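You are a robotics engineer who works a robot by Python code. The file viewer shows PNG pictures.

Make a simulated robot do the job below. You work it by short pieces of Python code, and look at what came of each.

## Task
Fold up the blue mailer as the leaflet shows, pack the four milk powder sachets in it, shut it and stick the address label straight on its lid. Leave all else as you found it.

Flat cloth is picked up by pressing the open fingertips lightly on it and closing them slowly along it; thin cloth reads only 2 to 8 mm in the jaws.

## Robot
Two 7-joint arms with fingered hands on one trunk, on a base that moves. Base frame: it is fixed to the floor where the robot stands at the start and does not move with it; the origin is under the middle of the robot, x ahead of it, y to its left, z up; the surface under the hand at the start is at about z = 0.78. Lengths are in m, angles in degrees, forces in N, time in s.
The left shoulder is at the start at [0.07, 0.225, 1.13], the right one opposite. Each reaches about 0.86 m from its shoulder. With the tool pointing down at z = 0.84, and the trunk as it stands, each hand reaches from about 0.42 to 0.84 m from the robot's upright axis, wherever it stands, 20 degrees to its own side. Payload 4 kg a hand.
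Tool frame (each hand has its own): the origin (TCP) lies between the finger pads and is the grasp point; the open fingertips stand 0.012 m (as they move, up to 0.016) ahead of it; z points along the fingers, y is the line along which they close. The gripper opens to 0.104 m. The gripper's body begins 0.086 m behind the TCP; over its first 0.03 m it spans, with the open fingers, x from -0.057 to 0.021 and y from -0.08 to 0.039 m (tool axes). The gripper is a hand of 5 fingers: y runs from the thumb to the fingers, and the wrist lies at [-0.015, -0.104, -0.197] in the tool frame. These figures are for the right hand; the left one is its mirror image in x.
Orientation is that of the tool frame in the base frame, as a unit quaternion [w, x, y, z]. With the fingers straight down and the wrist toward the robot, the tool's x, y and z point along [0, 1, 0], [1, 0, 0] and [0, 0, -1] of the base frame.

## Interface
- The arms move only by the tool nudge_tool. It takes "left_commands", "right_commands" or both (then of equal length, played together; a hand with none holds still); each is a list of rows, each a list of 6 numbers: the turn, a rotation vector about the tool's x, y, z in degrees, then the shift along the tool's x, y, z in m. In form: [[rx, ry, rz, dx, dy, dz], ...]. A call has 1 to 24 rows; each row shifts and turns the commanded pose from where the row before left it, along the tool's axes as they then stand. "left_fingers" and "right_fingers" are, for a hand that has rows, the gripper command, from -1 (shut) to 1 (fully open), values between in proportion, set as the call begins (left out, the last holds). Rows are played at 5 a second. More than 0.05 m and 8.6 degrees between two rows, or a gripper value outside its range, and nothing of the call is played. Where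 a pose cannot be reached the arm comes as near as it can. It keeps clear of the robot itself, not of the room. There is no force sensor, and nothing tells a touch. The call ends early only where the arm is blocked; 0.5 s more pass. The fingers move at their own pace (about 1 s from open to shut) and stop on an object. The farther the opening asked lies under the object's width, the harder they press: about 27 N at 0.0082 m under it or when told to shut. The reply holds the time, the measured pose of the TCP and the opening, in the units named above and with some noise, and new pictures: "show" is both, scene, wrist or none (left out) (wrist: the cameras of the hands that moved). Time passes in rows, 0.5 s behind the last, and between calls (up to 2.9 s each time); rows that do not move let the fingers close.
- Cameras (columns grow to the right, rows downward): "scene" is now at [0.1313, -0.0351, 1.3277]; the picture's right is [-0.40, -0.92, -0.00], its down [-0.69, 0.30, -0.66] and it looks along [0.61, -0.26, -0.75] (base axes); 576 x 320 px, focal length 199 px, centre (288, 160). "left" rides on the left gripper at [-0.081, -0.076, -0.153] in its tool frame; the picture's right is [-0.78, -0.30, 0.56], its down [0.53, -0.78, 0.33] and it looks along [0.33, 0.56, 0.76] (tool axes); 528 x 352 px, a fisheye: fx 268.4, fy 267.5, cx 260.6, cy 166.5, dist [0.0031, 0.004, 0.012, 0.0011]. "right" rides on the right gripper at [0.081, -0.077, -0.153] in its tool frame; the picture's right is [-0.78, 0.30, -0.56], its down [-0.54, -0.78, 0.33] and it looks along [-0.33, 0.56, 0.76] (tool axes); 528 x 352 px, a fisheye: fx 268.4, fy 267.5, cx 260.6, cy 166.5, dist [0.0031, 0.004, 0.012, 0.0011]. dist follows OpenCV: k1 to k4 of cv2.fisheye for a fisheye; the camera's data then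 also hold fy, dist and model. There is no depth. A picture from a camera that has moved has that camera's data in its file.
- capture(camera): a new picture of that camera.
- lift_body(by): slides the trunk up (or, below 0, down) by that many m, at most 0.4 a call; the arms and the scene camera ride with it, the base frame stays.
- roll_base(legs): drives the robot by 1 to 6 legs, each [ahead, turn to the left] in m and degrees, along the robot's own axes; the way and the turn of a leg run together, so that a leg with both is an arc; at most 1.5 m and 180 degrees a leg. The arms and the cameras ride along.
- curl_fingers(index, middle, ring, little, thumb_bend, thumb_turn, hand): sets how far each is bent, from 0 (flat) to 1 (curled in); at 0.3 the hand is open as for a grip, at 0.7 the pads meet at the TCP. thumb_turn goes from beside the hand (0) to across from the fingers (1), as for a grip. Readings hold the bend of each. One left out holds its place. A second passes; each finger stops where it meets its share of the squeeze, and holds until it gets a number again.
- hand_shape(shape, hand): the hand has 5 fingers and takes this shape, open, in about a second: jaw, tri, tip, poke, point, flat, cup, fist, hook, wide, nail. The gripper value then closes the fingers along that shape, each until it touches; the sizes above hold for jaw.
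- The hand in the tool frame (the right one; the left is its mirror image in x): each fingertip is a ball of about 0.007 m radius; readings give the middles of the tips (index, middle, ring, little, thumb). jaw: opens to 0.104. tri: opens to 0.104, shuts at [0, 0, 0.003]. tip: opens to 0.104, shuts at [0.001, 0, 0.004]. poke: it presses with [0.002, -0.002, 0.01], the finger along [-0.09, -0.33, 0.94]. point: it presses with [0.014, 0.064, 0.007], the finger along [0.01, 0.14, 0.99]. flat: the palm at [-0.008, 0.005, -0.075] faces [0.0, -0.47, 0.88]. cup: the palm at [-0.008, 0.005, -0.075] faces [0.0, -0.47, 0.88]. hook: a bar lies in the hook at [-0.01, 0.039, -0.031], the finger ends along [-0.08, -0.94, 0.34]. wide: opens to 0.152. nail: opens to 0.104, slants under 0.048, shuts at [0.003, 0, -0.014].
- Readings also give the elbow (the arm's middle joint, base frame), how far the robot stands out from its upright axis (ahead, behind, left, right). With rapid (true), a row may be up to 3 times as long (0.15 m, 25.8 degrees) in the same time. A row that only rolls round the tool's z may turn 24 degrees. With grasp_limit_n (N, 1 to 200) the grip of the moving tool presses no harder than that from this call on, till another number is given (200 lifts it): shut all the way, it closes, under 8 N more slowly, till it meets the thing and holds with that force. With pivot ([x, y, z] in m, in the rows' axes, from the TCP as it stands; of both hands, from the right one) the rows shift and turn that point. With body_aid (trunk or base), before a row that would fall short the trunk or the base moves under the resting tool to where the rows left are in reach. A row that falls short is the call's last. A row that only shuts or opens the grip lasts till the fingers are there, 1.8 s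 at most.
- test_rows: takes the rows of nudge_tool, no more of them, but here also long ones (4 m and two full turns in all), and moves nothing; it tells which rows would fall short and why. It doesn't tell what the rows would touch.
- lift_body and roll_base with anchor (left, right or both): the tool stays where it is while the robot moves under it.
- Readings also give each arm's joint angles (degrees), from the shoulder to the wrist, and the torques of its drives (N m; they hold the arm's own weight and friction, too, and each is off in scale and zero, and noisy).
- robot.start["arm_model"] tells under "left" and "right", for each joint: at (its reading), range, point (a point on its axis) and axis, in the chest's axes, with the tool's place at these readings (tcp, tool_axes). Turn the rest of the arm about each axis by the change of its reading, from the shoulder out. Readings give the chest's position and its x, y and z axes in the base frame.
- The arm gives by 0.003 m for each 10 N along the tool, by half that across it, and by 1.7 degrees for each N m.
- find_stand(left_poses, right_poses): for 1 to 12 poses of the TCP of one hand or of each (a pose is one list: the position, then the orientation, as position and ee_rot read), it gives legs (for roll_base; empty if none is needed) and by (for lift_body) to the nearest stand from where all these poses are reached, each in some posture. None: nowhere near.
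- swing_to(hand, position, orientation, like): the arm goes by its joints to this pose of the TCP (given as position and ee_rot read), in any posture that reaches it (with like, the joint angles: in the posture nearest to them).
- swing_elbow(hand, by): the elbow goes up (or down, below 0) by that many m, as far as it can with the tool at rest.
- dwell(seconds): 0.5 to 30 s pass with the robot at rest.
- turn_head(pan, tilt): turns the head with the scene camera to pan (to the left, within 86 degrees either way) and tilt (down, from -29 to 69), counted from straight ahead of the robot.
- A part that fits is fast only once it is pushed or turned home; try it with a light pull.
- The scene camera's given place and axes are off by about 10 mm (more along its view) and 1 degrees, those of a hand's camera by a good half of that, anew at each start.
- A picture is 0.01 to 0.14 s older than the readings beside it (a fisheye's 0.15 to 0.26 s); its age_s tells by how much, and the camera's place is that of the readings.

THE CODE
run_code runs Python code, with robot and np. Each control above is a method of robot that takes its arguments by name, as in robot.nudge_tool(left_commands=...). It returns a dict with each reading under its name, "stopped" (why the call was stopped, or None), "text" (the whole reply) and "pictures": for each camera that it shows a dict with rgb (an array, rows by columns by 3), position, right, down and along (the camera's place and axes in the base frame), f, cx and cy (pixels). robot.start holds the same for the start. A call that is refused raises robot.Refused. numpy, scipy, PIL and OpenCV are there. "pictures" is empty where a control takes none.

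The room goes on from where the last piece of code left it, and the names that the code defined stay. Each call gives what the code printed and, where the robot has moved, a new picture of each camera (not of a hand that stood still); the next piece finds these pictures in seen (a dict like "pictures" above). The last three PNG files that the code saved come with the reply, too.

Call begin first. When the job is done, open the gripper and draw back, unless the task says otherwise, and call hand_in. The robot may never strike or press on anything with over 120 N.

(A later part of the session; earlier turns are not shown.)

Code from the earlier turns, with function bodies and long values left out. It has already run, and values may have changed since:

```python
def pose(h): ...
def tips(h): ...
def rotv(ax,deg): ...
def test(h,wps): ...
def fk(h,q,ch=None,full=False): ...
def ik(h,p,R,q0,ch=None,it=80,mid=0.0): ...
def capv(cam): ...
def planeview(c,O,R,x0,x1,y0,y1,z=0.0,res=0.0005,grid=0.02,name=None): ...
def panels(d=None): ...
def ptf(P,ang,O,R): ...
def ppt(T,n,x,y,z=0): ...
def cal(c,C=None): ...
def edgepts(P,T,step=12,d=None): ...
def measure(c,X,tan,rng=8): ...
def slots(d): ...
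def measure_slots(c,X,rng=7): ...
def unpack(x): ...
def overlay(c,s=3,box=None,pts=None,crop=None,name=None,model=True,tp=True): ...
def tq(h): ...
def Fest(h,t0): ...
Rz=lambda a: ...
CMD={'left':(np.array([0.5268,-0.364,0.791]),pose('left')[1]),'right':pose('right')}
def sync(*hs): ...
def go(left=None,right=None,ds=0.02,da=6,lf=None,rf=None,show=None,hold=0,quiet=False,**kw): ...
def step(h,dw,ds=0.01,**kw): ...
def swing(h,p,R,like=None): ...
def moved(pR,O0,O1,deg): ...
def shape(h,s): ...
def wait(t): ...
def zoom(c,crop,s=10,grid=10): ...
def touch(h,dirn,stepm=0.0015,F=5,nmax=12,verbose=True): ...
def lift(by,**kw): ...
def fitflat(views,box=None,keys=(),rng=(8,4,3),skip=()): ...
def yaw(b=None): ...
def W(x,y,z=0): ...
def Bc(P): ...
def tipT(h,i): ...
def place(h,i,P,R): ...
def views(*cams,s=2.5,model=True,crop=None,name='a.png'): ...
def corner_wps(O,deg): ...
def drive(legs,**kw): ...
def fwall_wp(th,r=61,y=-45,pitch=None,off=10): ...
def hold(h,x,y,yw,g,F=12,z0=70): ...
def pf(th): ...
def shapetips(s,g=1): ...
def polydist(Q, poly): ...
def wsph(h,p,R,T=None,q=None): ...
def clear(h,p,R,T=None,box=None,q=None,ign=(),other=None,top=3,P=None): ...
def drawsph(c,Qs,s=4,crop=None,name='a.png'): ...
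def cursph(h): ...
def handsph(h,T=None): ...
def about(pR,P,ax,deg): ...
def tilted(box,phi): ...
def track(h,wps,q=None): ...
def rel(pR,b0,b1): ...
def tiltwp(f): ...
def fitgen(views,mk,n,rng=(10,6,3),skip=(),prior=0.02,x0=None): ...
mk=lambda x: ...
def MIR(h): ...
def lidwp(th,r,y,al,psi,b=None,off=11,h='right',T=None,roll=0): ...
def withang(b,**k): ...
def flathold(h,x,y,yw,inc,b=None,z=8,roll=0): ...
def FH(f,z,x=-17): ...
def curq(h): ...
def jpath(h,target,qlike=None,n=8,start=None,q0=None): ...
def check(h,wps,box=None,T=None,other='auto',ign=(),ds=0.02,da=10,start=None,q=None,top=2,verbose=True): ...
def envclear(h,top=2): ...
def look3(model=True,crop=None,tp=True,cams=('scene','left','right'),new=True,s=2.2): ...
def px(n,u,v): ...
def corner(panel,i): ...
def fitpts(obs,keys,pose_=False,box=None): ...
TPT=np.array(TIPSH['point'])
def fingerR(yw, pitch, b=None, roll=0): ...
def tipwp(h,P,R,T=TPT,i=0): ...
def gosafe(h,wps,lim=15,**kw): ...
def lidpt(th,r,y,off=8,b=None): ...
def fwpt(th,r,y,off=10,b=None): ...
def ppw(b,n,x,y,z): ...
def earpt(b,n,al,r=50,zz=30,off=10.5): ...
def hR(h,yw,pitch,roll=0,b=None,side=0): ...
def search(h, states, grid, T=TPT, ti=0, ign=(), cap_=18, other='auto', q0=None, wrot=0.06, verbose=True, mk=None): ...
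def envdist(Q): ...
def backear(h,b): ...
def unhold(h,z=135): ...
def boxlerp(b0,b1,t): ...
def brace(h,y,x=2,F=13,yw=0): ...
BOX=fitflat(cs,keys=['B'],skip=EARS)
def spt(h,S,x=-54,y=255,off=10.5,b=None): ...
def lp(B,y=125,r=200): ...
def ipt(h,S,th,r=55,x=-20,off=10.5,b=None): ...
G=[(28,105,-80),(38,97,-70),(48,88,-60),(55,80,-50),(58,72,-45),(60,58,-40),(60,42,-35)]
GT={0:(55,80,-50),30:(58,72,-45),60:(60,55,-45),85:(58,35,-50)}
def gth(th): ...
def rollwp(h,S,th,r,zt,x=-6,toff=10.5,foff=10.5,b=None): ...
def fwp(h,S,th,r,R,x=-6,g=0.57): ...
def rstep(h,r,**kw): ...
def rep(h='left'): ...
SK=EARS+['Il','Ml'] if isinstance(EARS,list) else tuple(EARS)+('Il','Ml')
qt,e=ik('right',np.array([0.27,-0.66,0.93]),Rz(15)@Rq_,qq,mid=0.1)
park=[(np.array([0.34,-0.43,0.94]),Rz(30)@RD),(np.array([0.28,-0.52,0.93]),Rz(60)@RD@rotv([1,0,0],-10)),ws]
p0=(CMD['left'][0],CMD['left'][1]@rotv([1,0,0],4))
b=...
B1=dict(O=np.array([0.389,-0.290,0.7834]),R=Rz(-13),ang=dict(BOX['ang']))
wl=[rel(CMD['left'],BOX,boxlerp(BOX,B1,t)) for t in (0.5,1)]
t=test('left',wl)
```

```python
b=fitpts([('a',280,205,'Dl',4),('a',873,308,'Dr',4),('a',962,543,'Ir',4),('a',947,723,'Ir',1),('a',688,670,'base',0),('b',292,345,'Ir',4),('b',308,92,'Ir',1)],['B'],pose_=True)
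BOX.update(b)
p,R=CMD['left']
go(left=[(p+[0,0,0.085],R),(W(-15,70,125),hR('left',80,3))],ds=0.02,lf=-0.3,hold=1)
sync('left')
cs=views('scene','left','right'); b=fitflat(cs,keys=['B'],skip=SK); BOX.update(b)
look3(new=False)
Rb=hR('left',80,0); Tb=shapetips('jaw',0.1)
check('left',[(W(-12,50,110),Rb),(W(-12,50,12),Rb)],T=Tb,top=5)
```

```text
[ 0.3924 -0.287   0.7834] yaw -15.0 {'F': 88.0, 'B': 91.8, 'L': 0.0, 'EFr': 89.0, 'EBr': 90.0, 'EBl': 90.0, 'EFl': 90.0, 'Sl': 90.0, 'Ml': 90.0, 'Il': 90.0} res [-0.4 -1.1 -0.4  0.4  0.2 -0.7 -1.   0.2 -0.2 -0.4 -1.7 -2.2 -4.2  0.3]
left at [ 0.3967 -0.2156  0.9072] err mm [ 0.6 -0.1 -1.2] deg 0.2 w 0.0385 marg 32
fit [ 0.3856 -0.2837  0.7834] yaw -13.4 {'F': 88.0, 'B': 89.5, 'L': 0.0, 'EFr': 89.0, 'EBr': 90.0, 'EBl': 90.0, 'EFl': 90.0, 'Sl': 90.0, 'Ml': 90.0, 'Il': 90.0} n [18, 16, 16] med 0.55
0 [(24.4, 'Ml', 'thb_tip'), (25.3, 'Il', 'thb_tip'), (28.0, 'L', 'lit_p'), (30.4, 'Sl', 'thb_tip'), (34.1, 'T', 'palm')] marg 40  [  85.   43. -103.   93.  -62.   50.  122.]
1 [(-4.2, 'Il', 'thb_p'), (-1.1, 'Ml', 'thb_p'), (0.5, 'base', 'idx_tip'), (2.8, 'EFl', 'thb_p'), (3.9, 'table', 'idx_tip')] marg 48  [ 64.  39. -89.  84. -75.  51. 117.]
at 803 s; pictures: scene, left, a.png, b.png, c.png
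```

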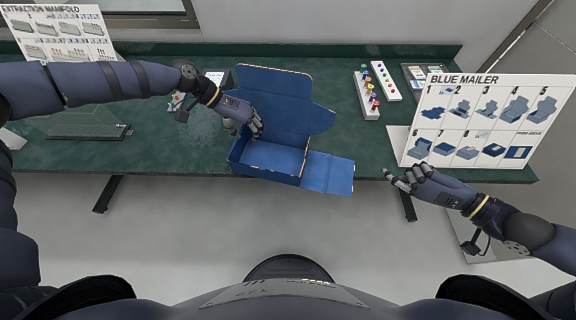

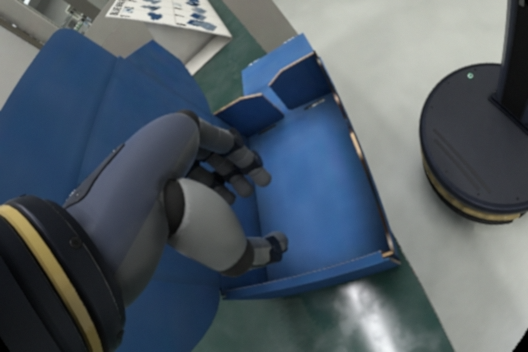

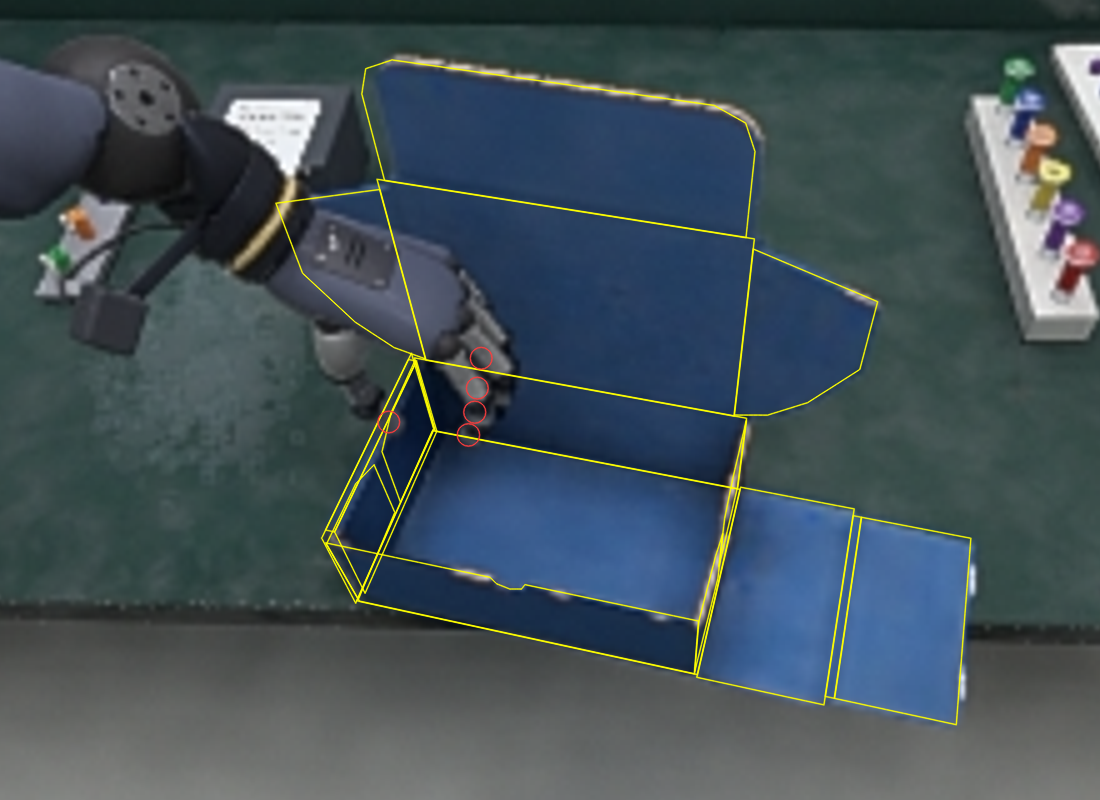

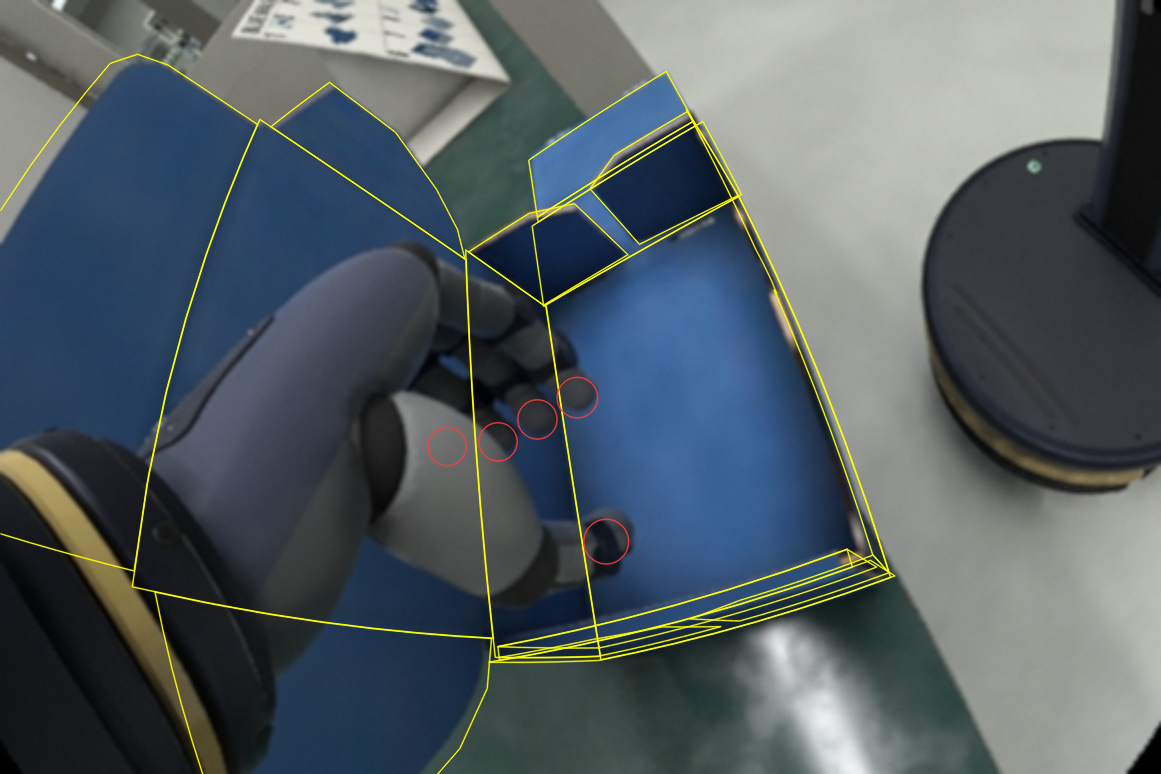

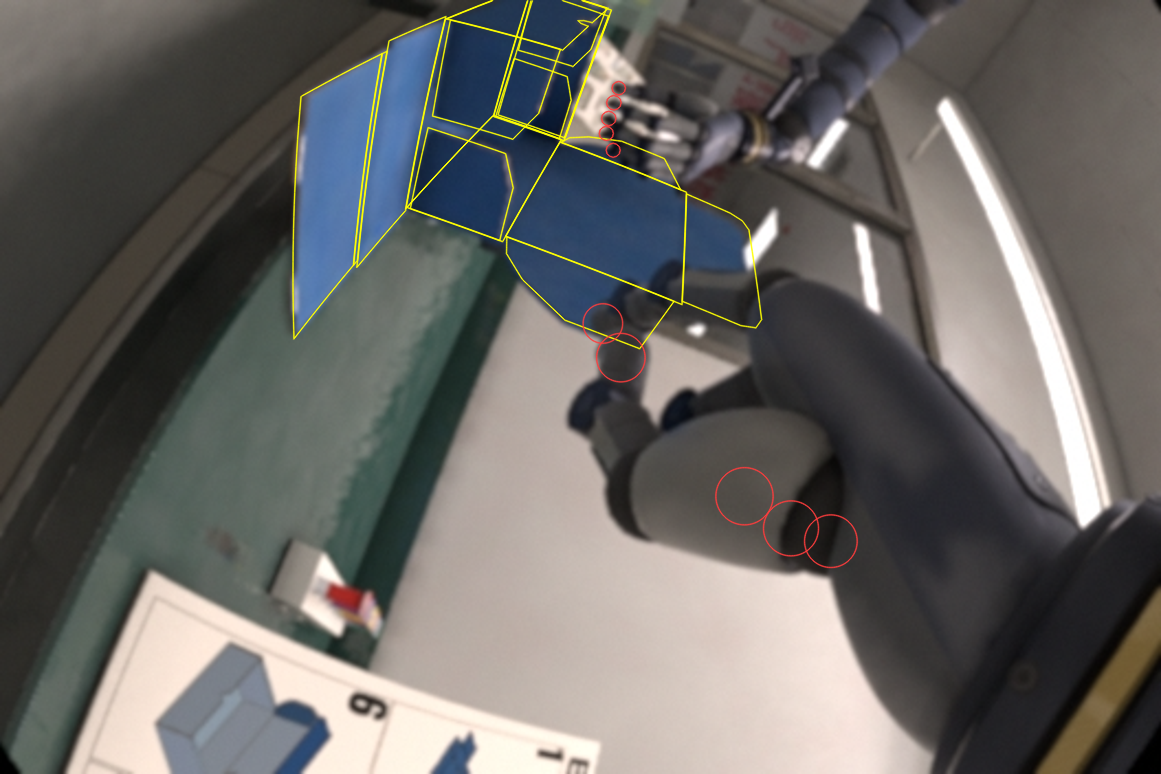

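```python
Tb=shapetips('jaw',-0.1); Rb=hR('left',78,0)
c=check('left',[(W(-14,40,110),Rb),(W(-14,40,18),Rb)],T=Tb,top=4)
if c>4:
    go(left=[(W(-14,40,110),Rb)],lf=-0.1,quiet=True); go(left=[(W(-14,40,18),Rb)],ds=0.015,hold=2); t0L=tq('left')
    touch('left',[0,0,-1],0.003,F=11,nmax=7,verbose=False); print(Fest('left',t0L).round(1),Bc(tips('left')).round(0))
cs=views('scene','left','right'); b=fitflat(cs,keys=['B'],skip=SK)
look3(new=False)
```

```text
0 [(29.4, 'L', 'palm'), (31.3, 'Il', 'thb_tip'), (31.3, 'Ml', 'thb_tip'), (35.3, 'T', 'palm')] marg 39  [  86.   42. -105.   95.  -64.   47.  126.]
1 [(6.5, 'base', 'idx_tip'), (8.6, 'Il', 'thb_p'), (9.9, 'table', 'idx_tip'), (11.6, 'Ml', 'thb_p')] marg 46  [ 66.  39. -90.  87. -76.  49. 122.]
left at [ 0.3813 -0.2412  0.8014] err mm [0.1 0.4 0. ] deg 0.3 w 0.0474 marg 28
[-1.1 -0.3 14.5] [[-15.  10.   6.]
 [  2.  14.   8.]
 [ 20.  16.  11.]
 [ 33.  16.  23.]
 [-21.  70.   8.]]
fit [ 0.3867 -0.2829  0.7834] yaw -13.7 {'F': 88.0, 'B': 90.8, 'L': 0.0, 'EFr': 89.0, 'EBr': 90.0, 'EBl': 90.0, 'EFl': 90.0, 'Sl': 90.0, 'Ml': 90.0, 'Il': 90.0} n [18, 3, 16] med 0.46
at 808 s; pictures: scene, left, a.png, b.png, c.png
```

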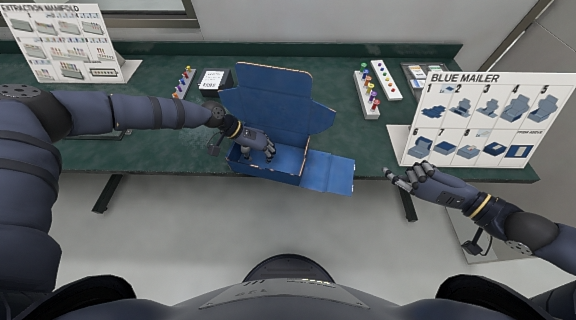

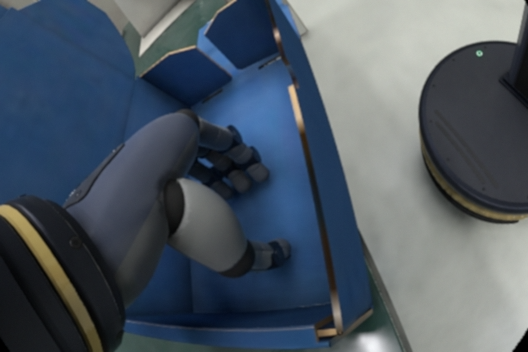

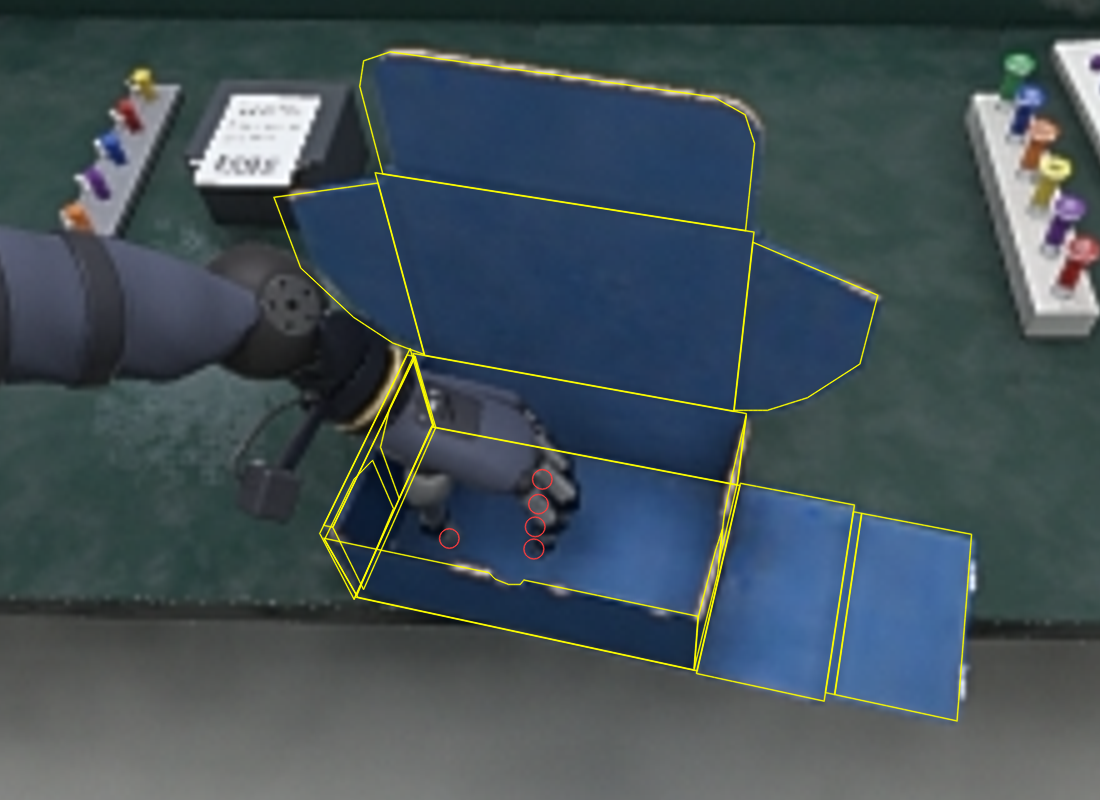

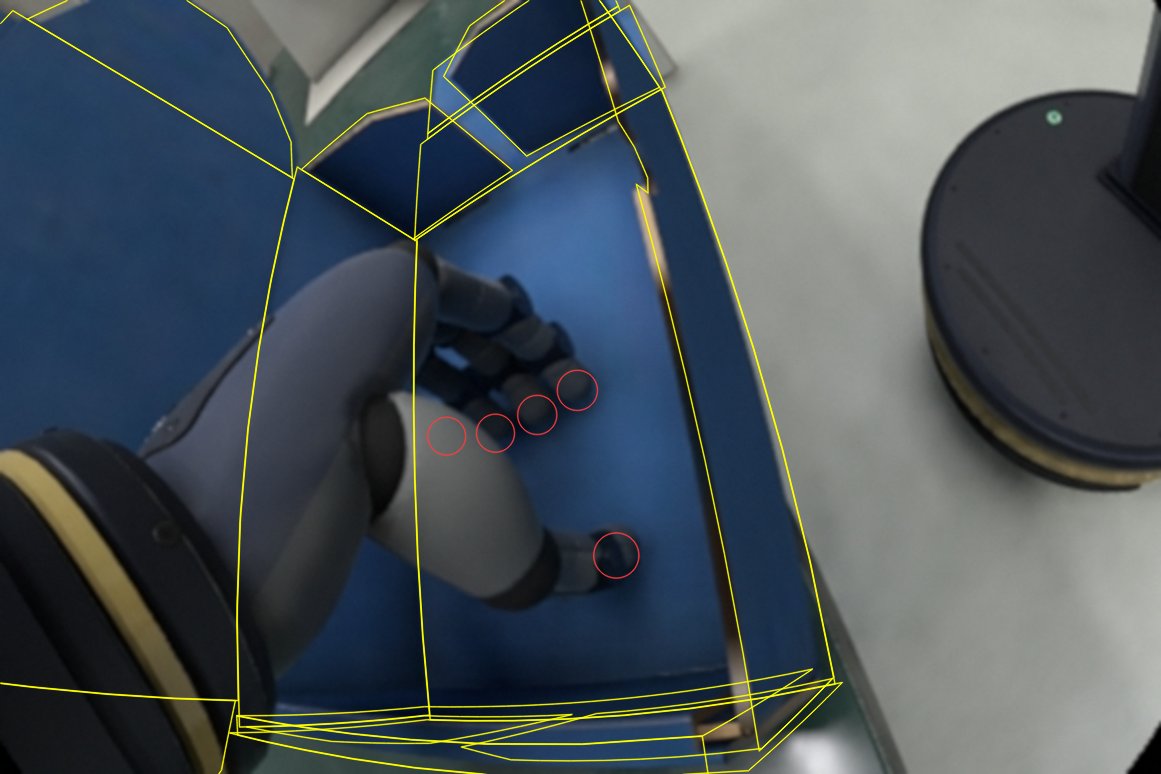

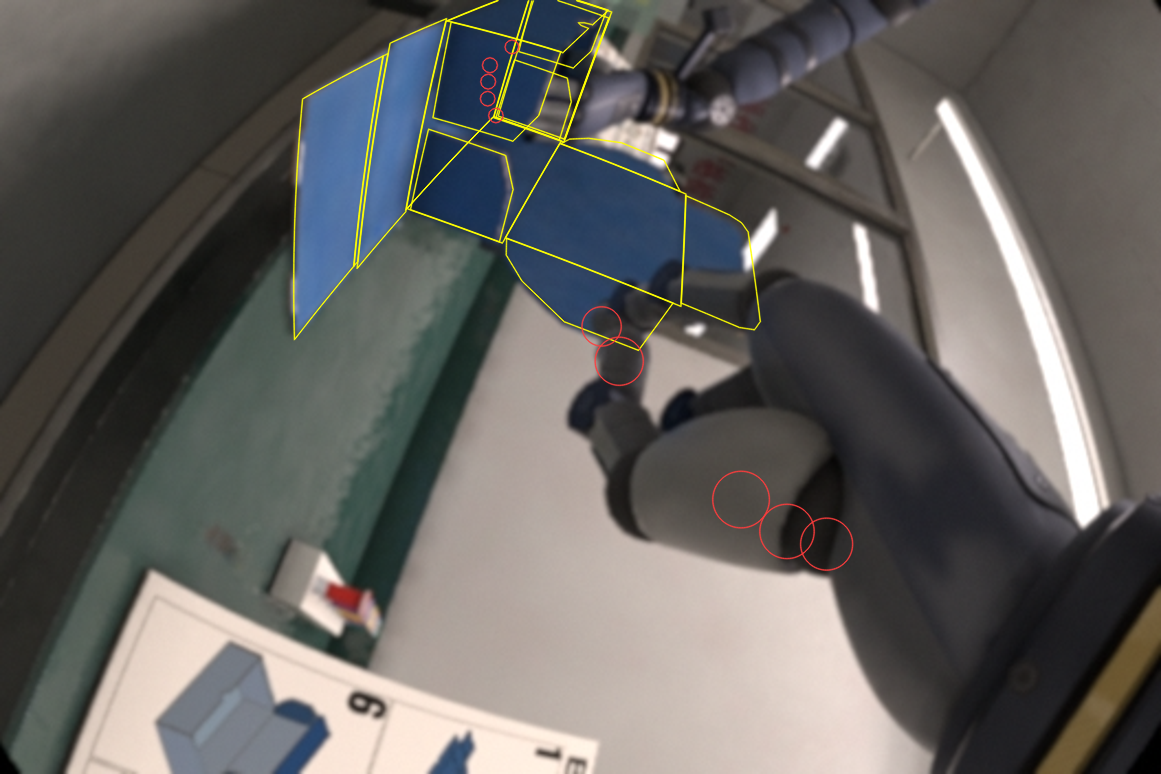

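```python
h='right'; Rl=hR(h,28,105,-80); oth=cursph('left')
pre=[tipwp(h,W(-105,-280,70),Rl),tipwp(h,W(-108,-270,-28),Rl),tipwp(h,spt(h,-7),Rl)]
sw=[tipwp(h,spt(h,S),Rl) for S in (3,15,30)]
c=check(h,pre); t=test(h,pre+sw); print(t[:200])
if 'every' in t and c>5 and gosafe(h,pre,ds=0.02,lim=20):
    tR=tq(h)
    for w in sw:
        go(right=[w],ds=0.008,quiet=True); print(Fest(h,tR).round(1),Fest('left',t0L).round(1),(tipT(h,0)-TPT[0]*MIR(h)).round(4))
    BOX['ang']['Sr']=29
look3(cams=('scene','left'))
```

```text
0 [(65.8, 'Ir', 'thb_d'), (97.3, 'Mr', 'idx_tip')] marg 17  [  8.  69. -79.  98.  38.  73. -93.]
1 [(28.0, 'Ir', 'idx_tip'), (64.8, 'Mr', 'idx_tip')] marg 37  [ -2.  51. -63.  74.  25.  78. -84.]
2 [(11.6, 'Ir', 'mid_p'), (42.3, 'Mr', 'idx_tip')] marg 39  [  2.  47. -57.  69.  20.  74. -76.]
every row is in reach
right fingertips at the last pose, as now bent (base frame): [[0.278, -0.507, 0.842], [0.24, -0.592, 0.838], [0.233, -0.598, 0.851], [0.227, -0.602, 0.862], [0.262, -0.542, 0.826
right [ 0.2314 -0.5949  0.8566] err [-2.4 -0.9  0.1] marg 24 [(126, 'table', 'thb_d'), (189, 'leaflet', 'thb_p'), (373, 'rack', 'thb_d')]
right [ 0.233  -0.5831  0.7586] err [-0.2  0.5  0.1] marg 23 [(105, 'table', 'idx_tip'), (200, 'leaflet', 'thb_p'), (377, 'rack', 'thb_d')]
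right [ 0.2924 -0.5795  0.761 ] err [ 2.7 -0.2  1.4] marg 26 [(45, 'table', 'idx_tip'), (160, 'leaflet', 'thb_p'), (320, 'rack', 'thb_d')]
[-0.3 -0.6 -1. ] [-1.1  0.  13.5] [-0.0002 -0.0008 -0.0005]
[-0.2 -0.8 -2. ] [-1.2 -1.2 15.1] [ 0.0001  0.0003 -0.0005]
[-0.4 -1.8 -1.6] [-0.7 -1.7 14.6] [-0.0019 -0.0006  0.0001]
at 817 s; pictures: scene, right, a.png, b.png
```

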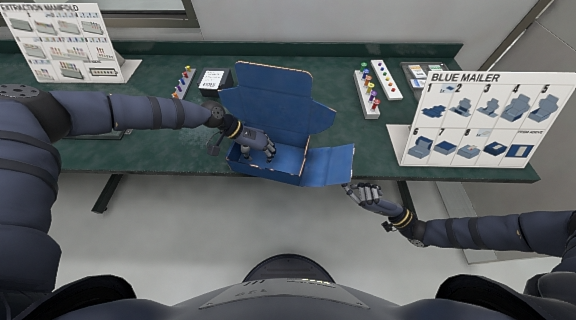

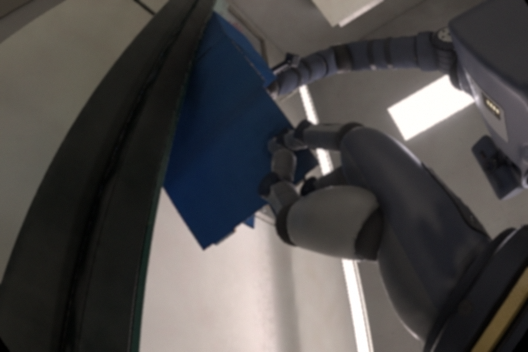

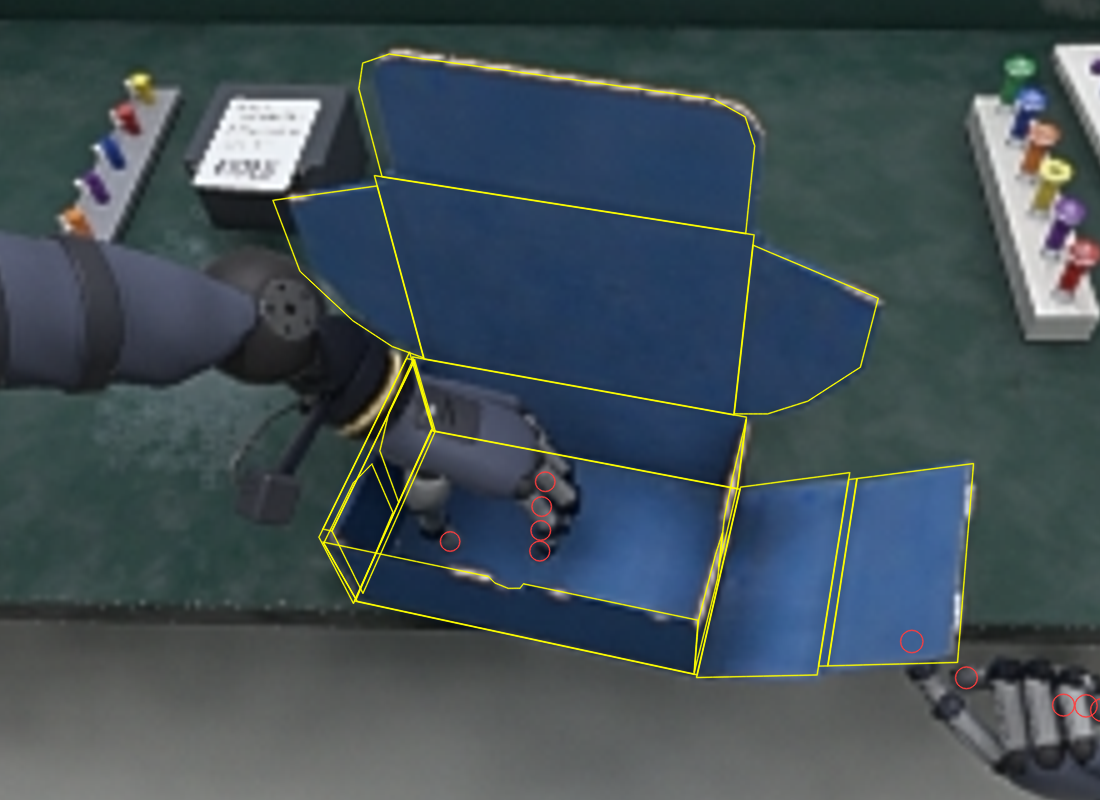

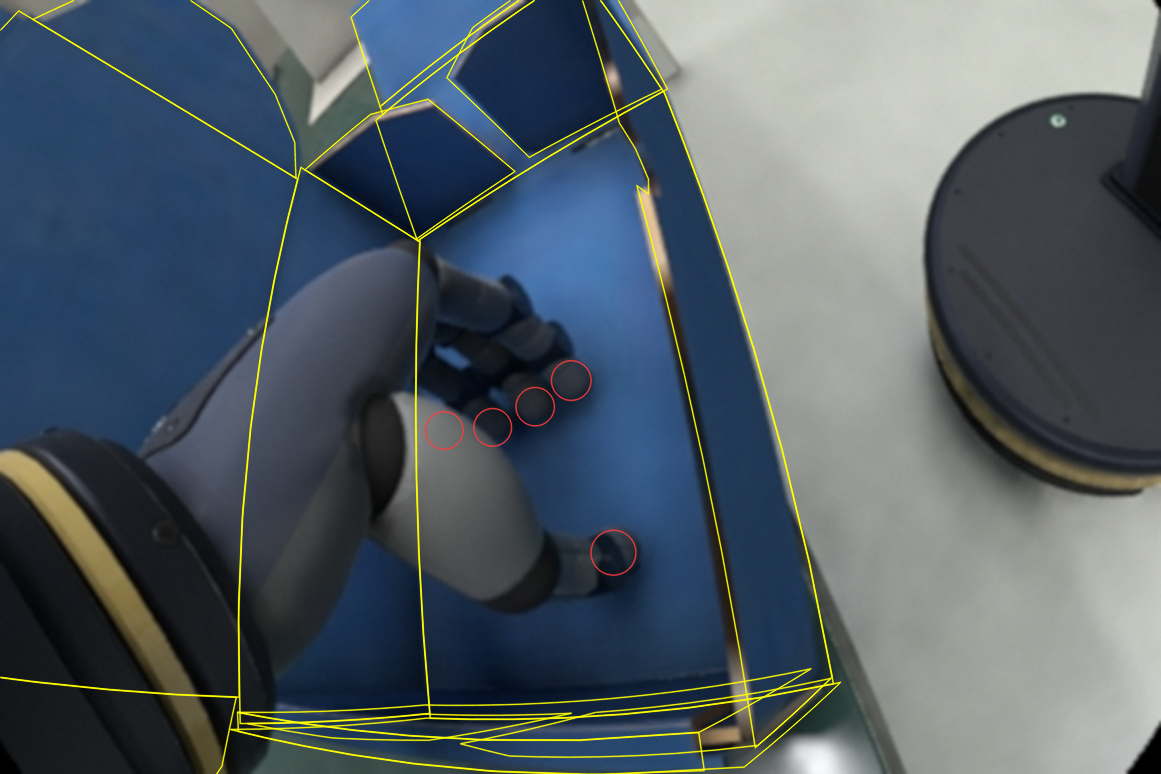

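```python
L_=[(43,46,-52),(55,48,-50),(65,50,-45),(75,52,-40),(83,54,-32)]
def gS(S): return hR(h,*[np.interp(S,[30,55,75,90],[G[k][j] for k in range(4)]) for j in range(3)])
sts=[ipt(h,S,0,r_,x_) for S,r_,x_ in L_]; wps=[tipwp(h,s[0],gS(l[0])) for s,l in zip(sts,L_)]
c=check(h,wps,box=[s[1] for s in sts],ign=[('idx_tip','Ir')],top=3); t=test(h,wps); print(t[:100])
if 'every' in t and c>2:
    for w,l in zip(wps[:4],L_):
        go(right=[w],ds=0.01,quiet=True); print(l[0],((pose(h)[0]-CMD[h][0])*1000).round(1),Fest('left',t0L).round(1)); BOX['ang']['Sr']=l[0]
look3()
```

```text
0 [(7.2, 'Ir', 'idx_d'), (40.9, 'Mr', 'idx_tip'), (46.8, 'Sr', 'idx_tip')] marg 45  [  37.   64. -102.   96.   46.   69.  -84.]
1 [(9.1, 'Ir', 'idx_d'), (42.9, 'Mr', 'idx_tip'), (48.9, 'Sr', 'idx_tip')] marg 46  [ 35.  65. -93.  98.  40.  63. -71.]
2 [(10.8, 'Ir', 'idx_d'), (44.8, 'Mr', 'idx_tip'), (50.8, 'Sr', 'idx_tip')] marg 45  [ 35.  64. -88.  99.  35.  59. -58.]
3 [(12.7, 'Ir', 'idx_d'), (46.6, 'Mr', 'idx_tip'), (52.6, 'Sr', 'idx_tip')] marg 45  [ 36.  62. -84.  99.  31.  55. -45.]
4 [(14.1, 'Ir', 'idx_d'), (48.4, 'Mr', 'idx_tip'), (54.3, 'Sr', 'idx_tip')] marg 47  [ 37.  59. -82.  97.  28.  52. -34.]
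every row is in reach
right fingertips at the last pose, as now bent (base frame): [[0.32, -0.42, 0.
43 [ 0.1 -0.8 -0.1] [-0.9 -1.6 14.9]
55 [-1.8  1.1 -0.1] [-1.3 -0.6 14.6]
65 [-1.2 -0.2  0.5] [-0.5  0.1 15.3]
75 [ 0.  -0.4  2.3] [-0.7 -1.7 15. ]
at 822 s; pictures: scene, right, a.png, b.png, c.png
```

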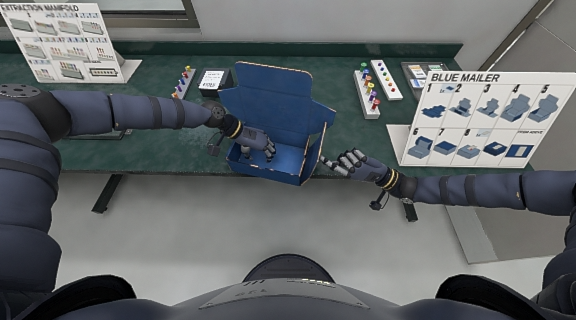

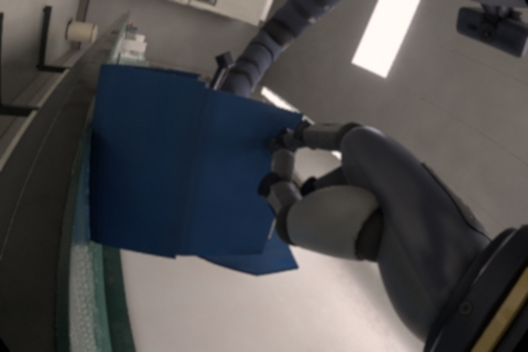

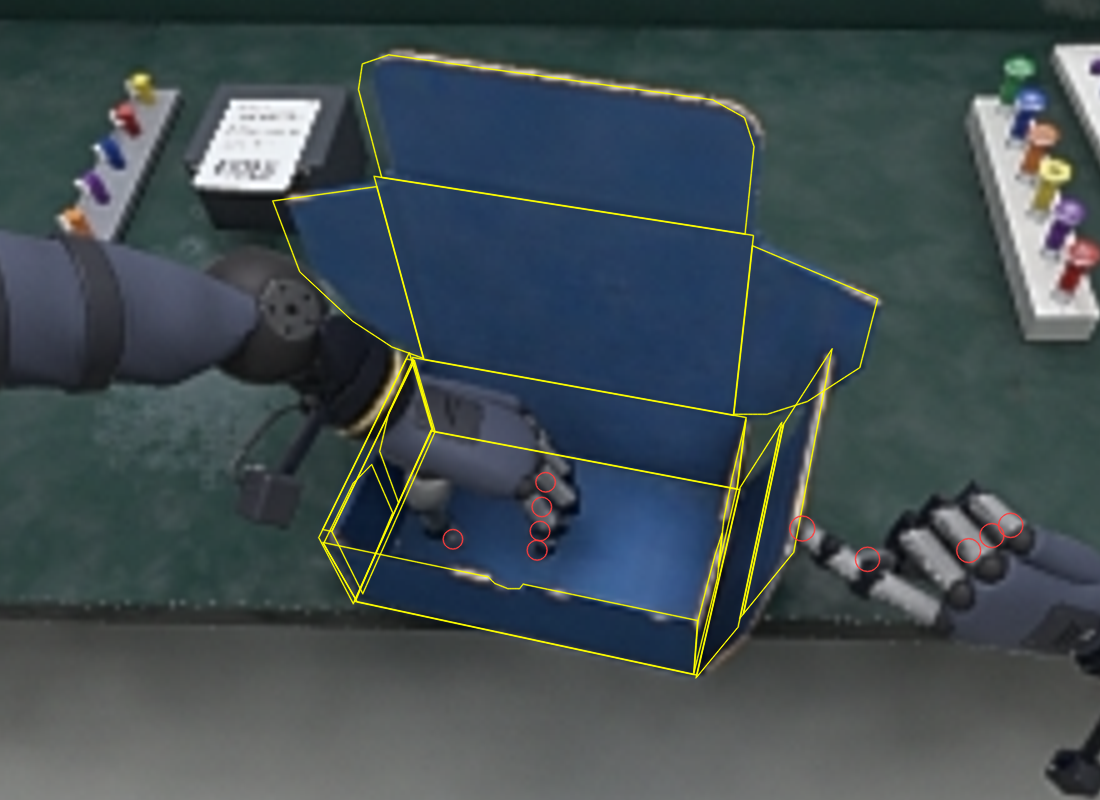

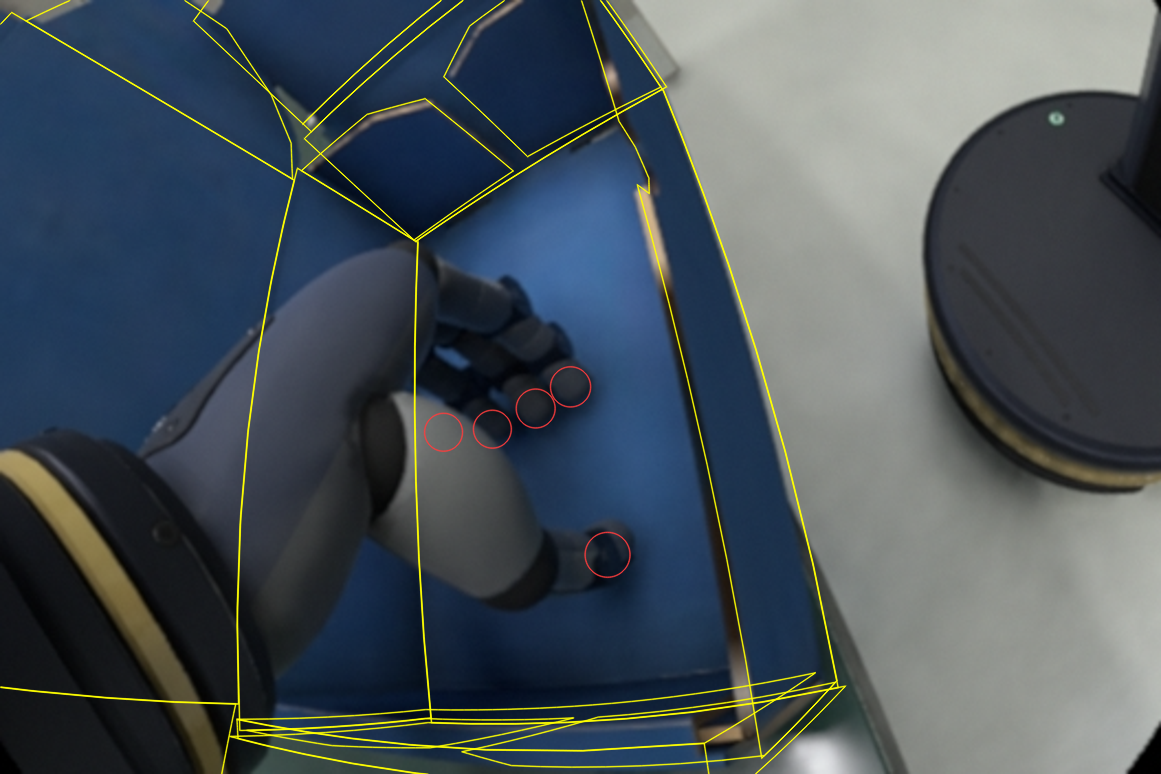

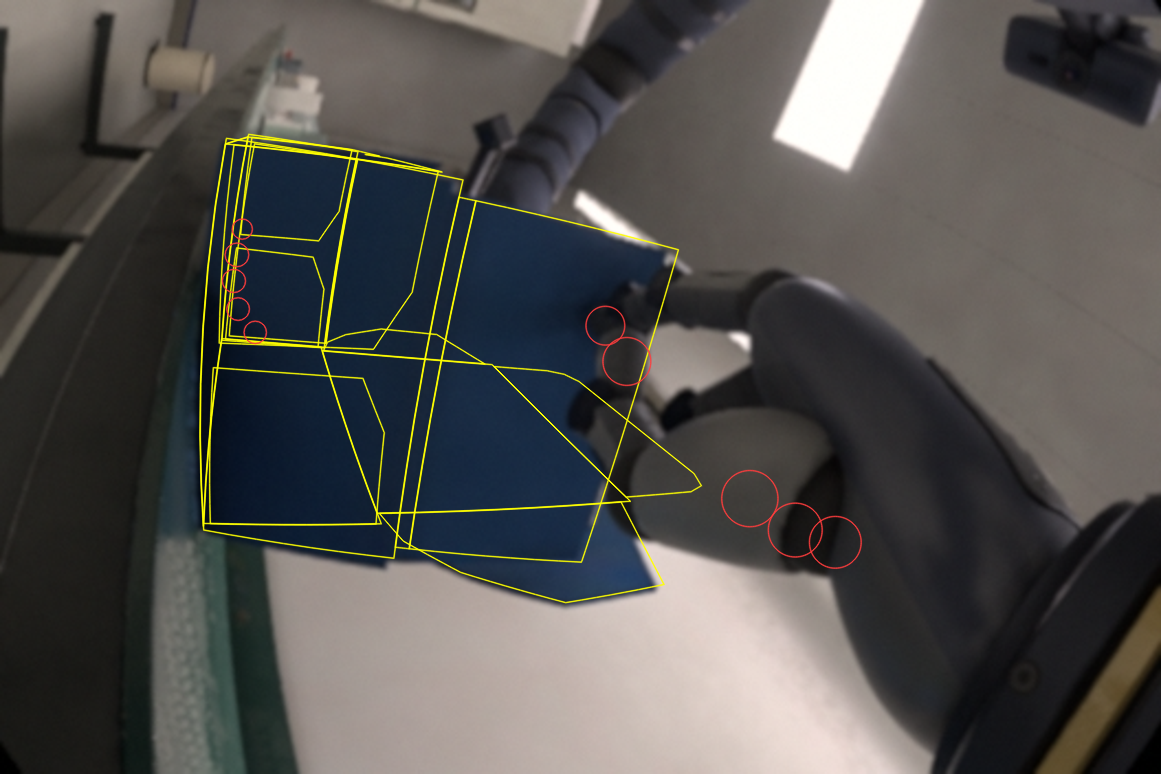

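```python
def gth(th,h='right'): return hR(h,*[np.interp(th,list(GT),[v[j] for v in GT.values()]) for j in range(3)])
ths=(0,10,22,35,50,65,78,90); sts2=[ipt(h,90,th,58,max(-20+th*0.3,-20) if th<35 else -10) for th in ths]
wps2=[tipwp(h,s[0],gth(th)) for s,th in zip(sts2,ths)]
c=check(h,wps2,box=[s[1] for s in sts2],ign=[('idx_tip','Ir')],top=3); t=test(h,wps[4:]+wps2); print(t[:100])
if c>2 and 'every' in t:
  go(right=wps[4:],ds=0.008,quiet=True)
  for w,th in zip(wps2[:4],ths):
    go(right=[w],ds=0.007,quiet=True); print(th,Fest('left',t0L).round(1),((pose(h)[0]-CMD[h][0])*1000).round(1))
    BOX['ang'].update(Sr=90,Mr=th,Ir=0)
look3(cams=('scene','left'))
```

```text
0 [(14.1, 'Ir', 'idx_d'), (50.9, 'Mr', 'idx_tip'), (56.9, 'Sr', 'idx_tip')] marg 41  [  57.   56. -106.   96.   42.   55.  -35.]
1 [(14.6, 'Ir', 'idx_d'), (47.9, 'Mr', 'thb_tip'), (50.5, 'Sr', 'thb_d')] marg 48  [ 52.  56. -97.  96.  37.  50. -28.]
2 [(15.0, 'Ir', 'idx_d'), (37.9, 'Mr', 'thb_d'), (40.3, 'Sr', 'thb_d')] marg 48  [ 49.  54. -92.  96.  33.  45. -22.]
3 [(15.0, 'Ir', 'idx_d'), (29.2, 'Mr', 'thb_d'), (31.9, 'Sr', 'thb_d')] marg 46  [ 50.  54. -90.  98.  28.  38. -14.]
4 [(15.1, 'Ir', 'idx_d'), (24.1, 'Mr', 'thb_d'), (27.6, 'Sr', 'thb_d')] marg 43  [ 57.  54. -93. 101.  19.  26.  -1.]
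5 [(15.2, 'Ir', 'idx_d'), (19.7, 'Mr', 'thb_d'), (24.0, 'Sr', 'thb_d')] marg 41  [  70.   52. -104.  103.    7.   18.   18.]
6 [(15.3, 'Ir', 'idx_d'), (16.9, 'Mr', 'thb_d'), (20.1, 'Dr', 'palm')] marg 29  [  85.   46. -118.  102.   -5.   15.   40.]
7 [(9.8, 'Ir', 'thb_d'), (9.9, 'Mr', 'thb_d'), (11.1, 'Dr', 'palm')] marg 26  [  89.   42. -121.  100.  -15.   17.   54.]
every row is in reach
right fingertips at the last pose, as now bent (base frame): [[0.363, -0.336, 
0 [ 0.2 -0.3 15. ] [ 0.1 -0.2  2.1]
10 [-2.   0.7 16. ] [-0.7  1.1  1.9]
22 [-0.4 -2.7 13.5] [-1.3 -0.3  0.6]
35 [-1.  -3.6 12.9] [-1.9 -0.1 -0. ]
at 827 s; pictures: scene, right, a.png, b.png
```

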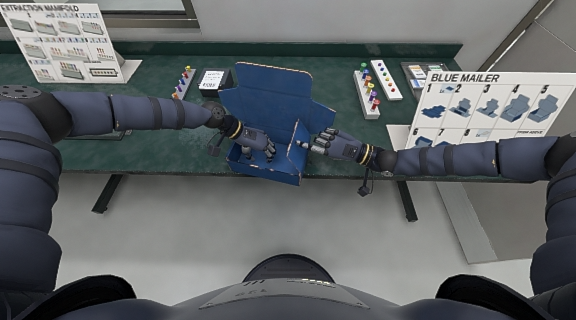

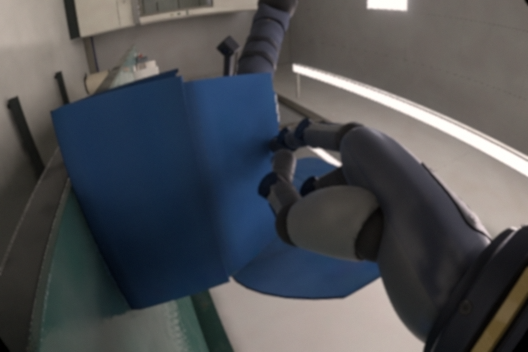

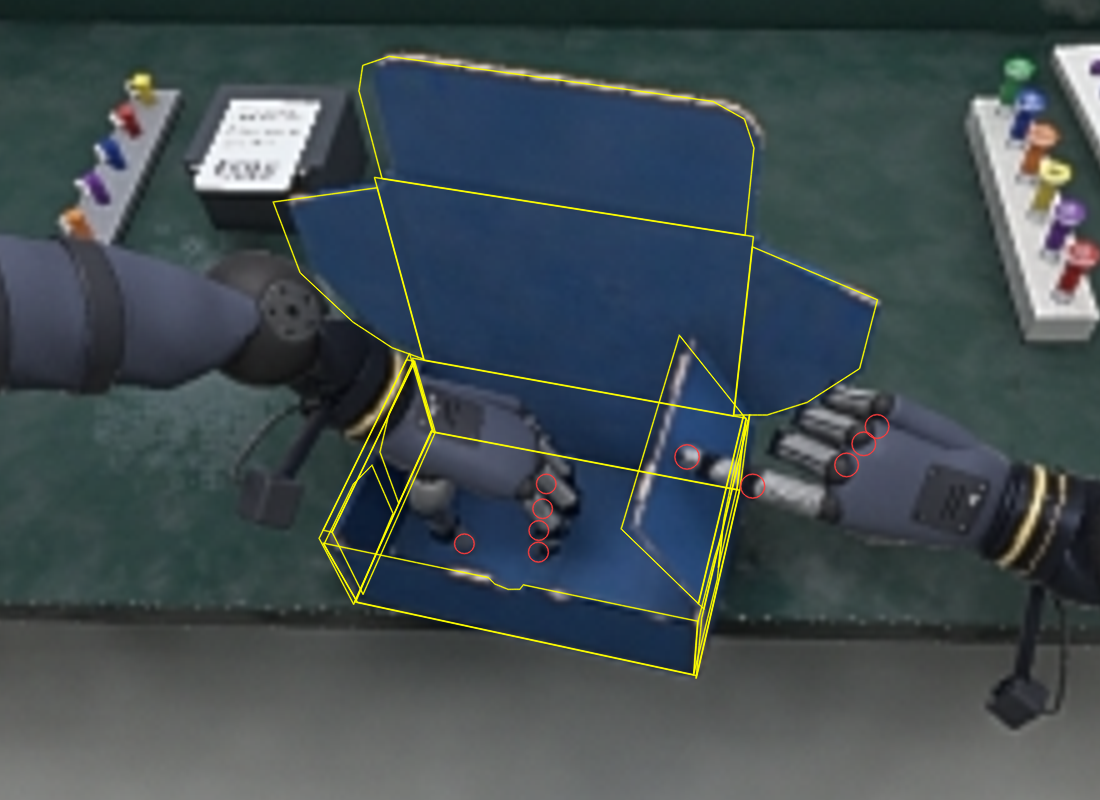

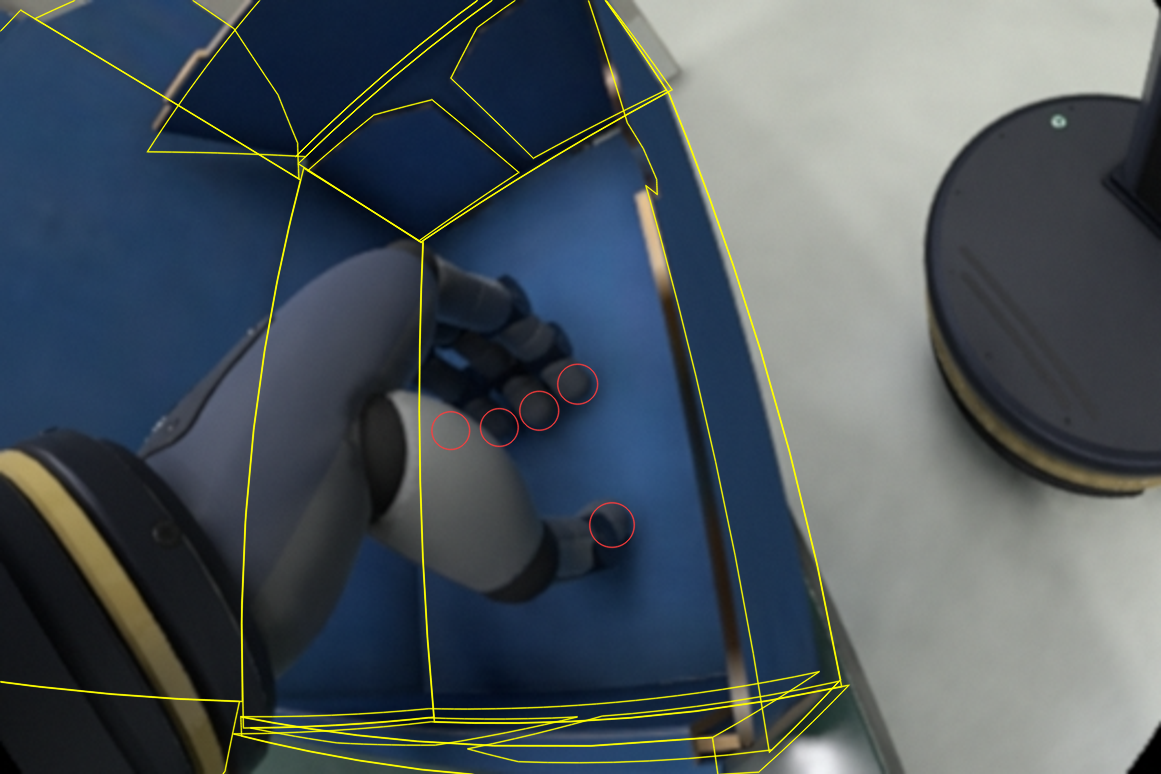

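```python
for w,th in zip(wps2[4:],ths[4:]):
    go(right=[w],ds=0.007,quiet=True); print(th,Fest('left',t0L).round(1),((pose(h)[0]-CMD[h][0])*1000).round(1),curq(h).round(0))
wait(2.5)
back=[tipwp(h,ipt(h,S,th,58,-12)[0],gth(g)) for S,th,g in ((88,65,70),(80,50,60),(70,35,50),(55,20,45))]
back.append(tipwp(h,W(-15,-235,150),gth(45)))
BOX['ang'].update(Sr=68,Mr=50,Ir=0)
wj=(W(-10,-250,125),hR(h,88,52,0))
check(h,back[-1:]+[wj],start=back[-2],top=3)
go(right=back,ds=0.012,hold=1); print(curq(h))
cs=look3()
```

```text
50 [-0.7 -3.1 13.7] [-1.   0.1  0.6] [  80.   50. -125.  102.   53.   36.  -26.]
65 [-0.1 -3.  13.5] [-0.5 -1.1  0.8] [  86.   46. -127.  102.   47.   25.  -15.]
78 [-0.5 -2.3 14. ] [-2.1 -0.7  1.9] [  97.   39. -137.  102.   44.   20.   -2.]
90 [-1.  -2.  16.4] [-0.6  0.1  1. ] [ 102.   33. -142.  100.   41.   21.    7.]
0 [(67.6, 'Ir', 'idx_tip'), (69.6, 'Mr', 'idx_tip'), (72.9, 'Sr', 'idx_tip')] marg 36  [ 53.  74. -92. 100.  15.  49.   1.]
1 [(87.4, 'Ir', 'idx_tip'), (95.0, 'Dr', 'rng_p'), (99.5, 'Mr', 'idx_tip')] marg 43  [ 43.  71. -79. 100.   7.  48.  49.]
right at [ 0.346  -0.5606  0.9079] err mm [ 0.2 -1.4  1.4] deg 0.5 w 0.096 marg 24
[  78.5   71.9 -123.4  100.3   27.4   52.1   -8.2]
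at 837 s; pictures: scene, right, a.png, b.png, c.png
```

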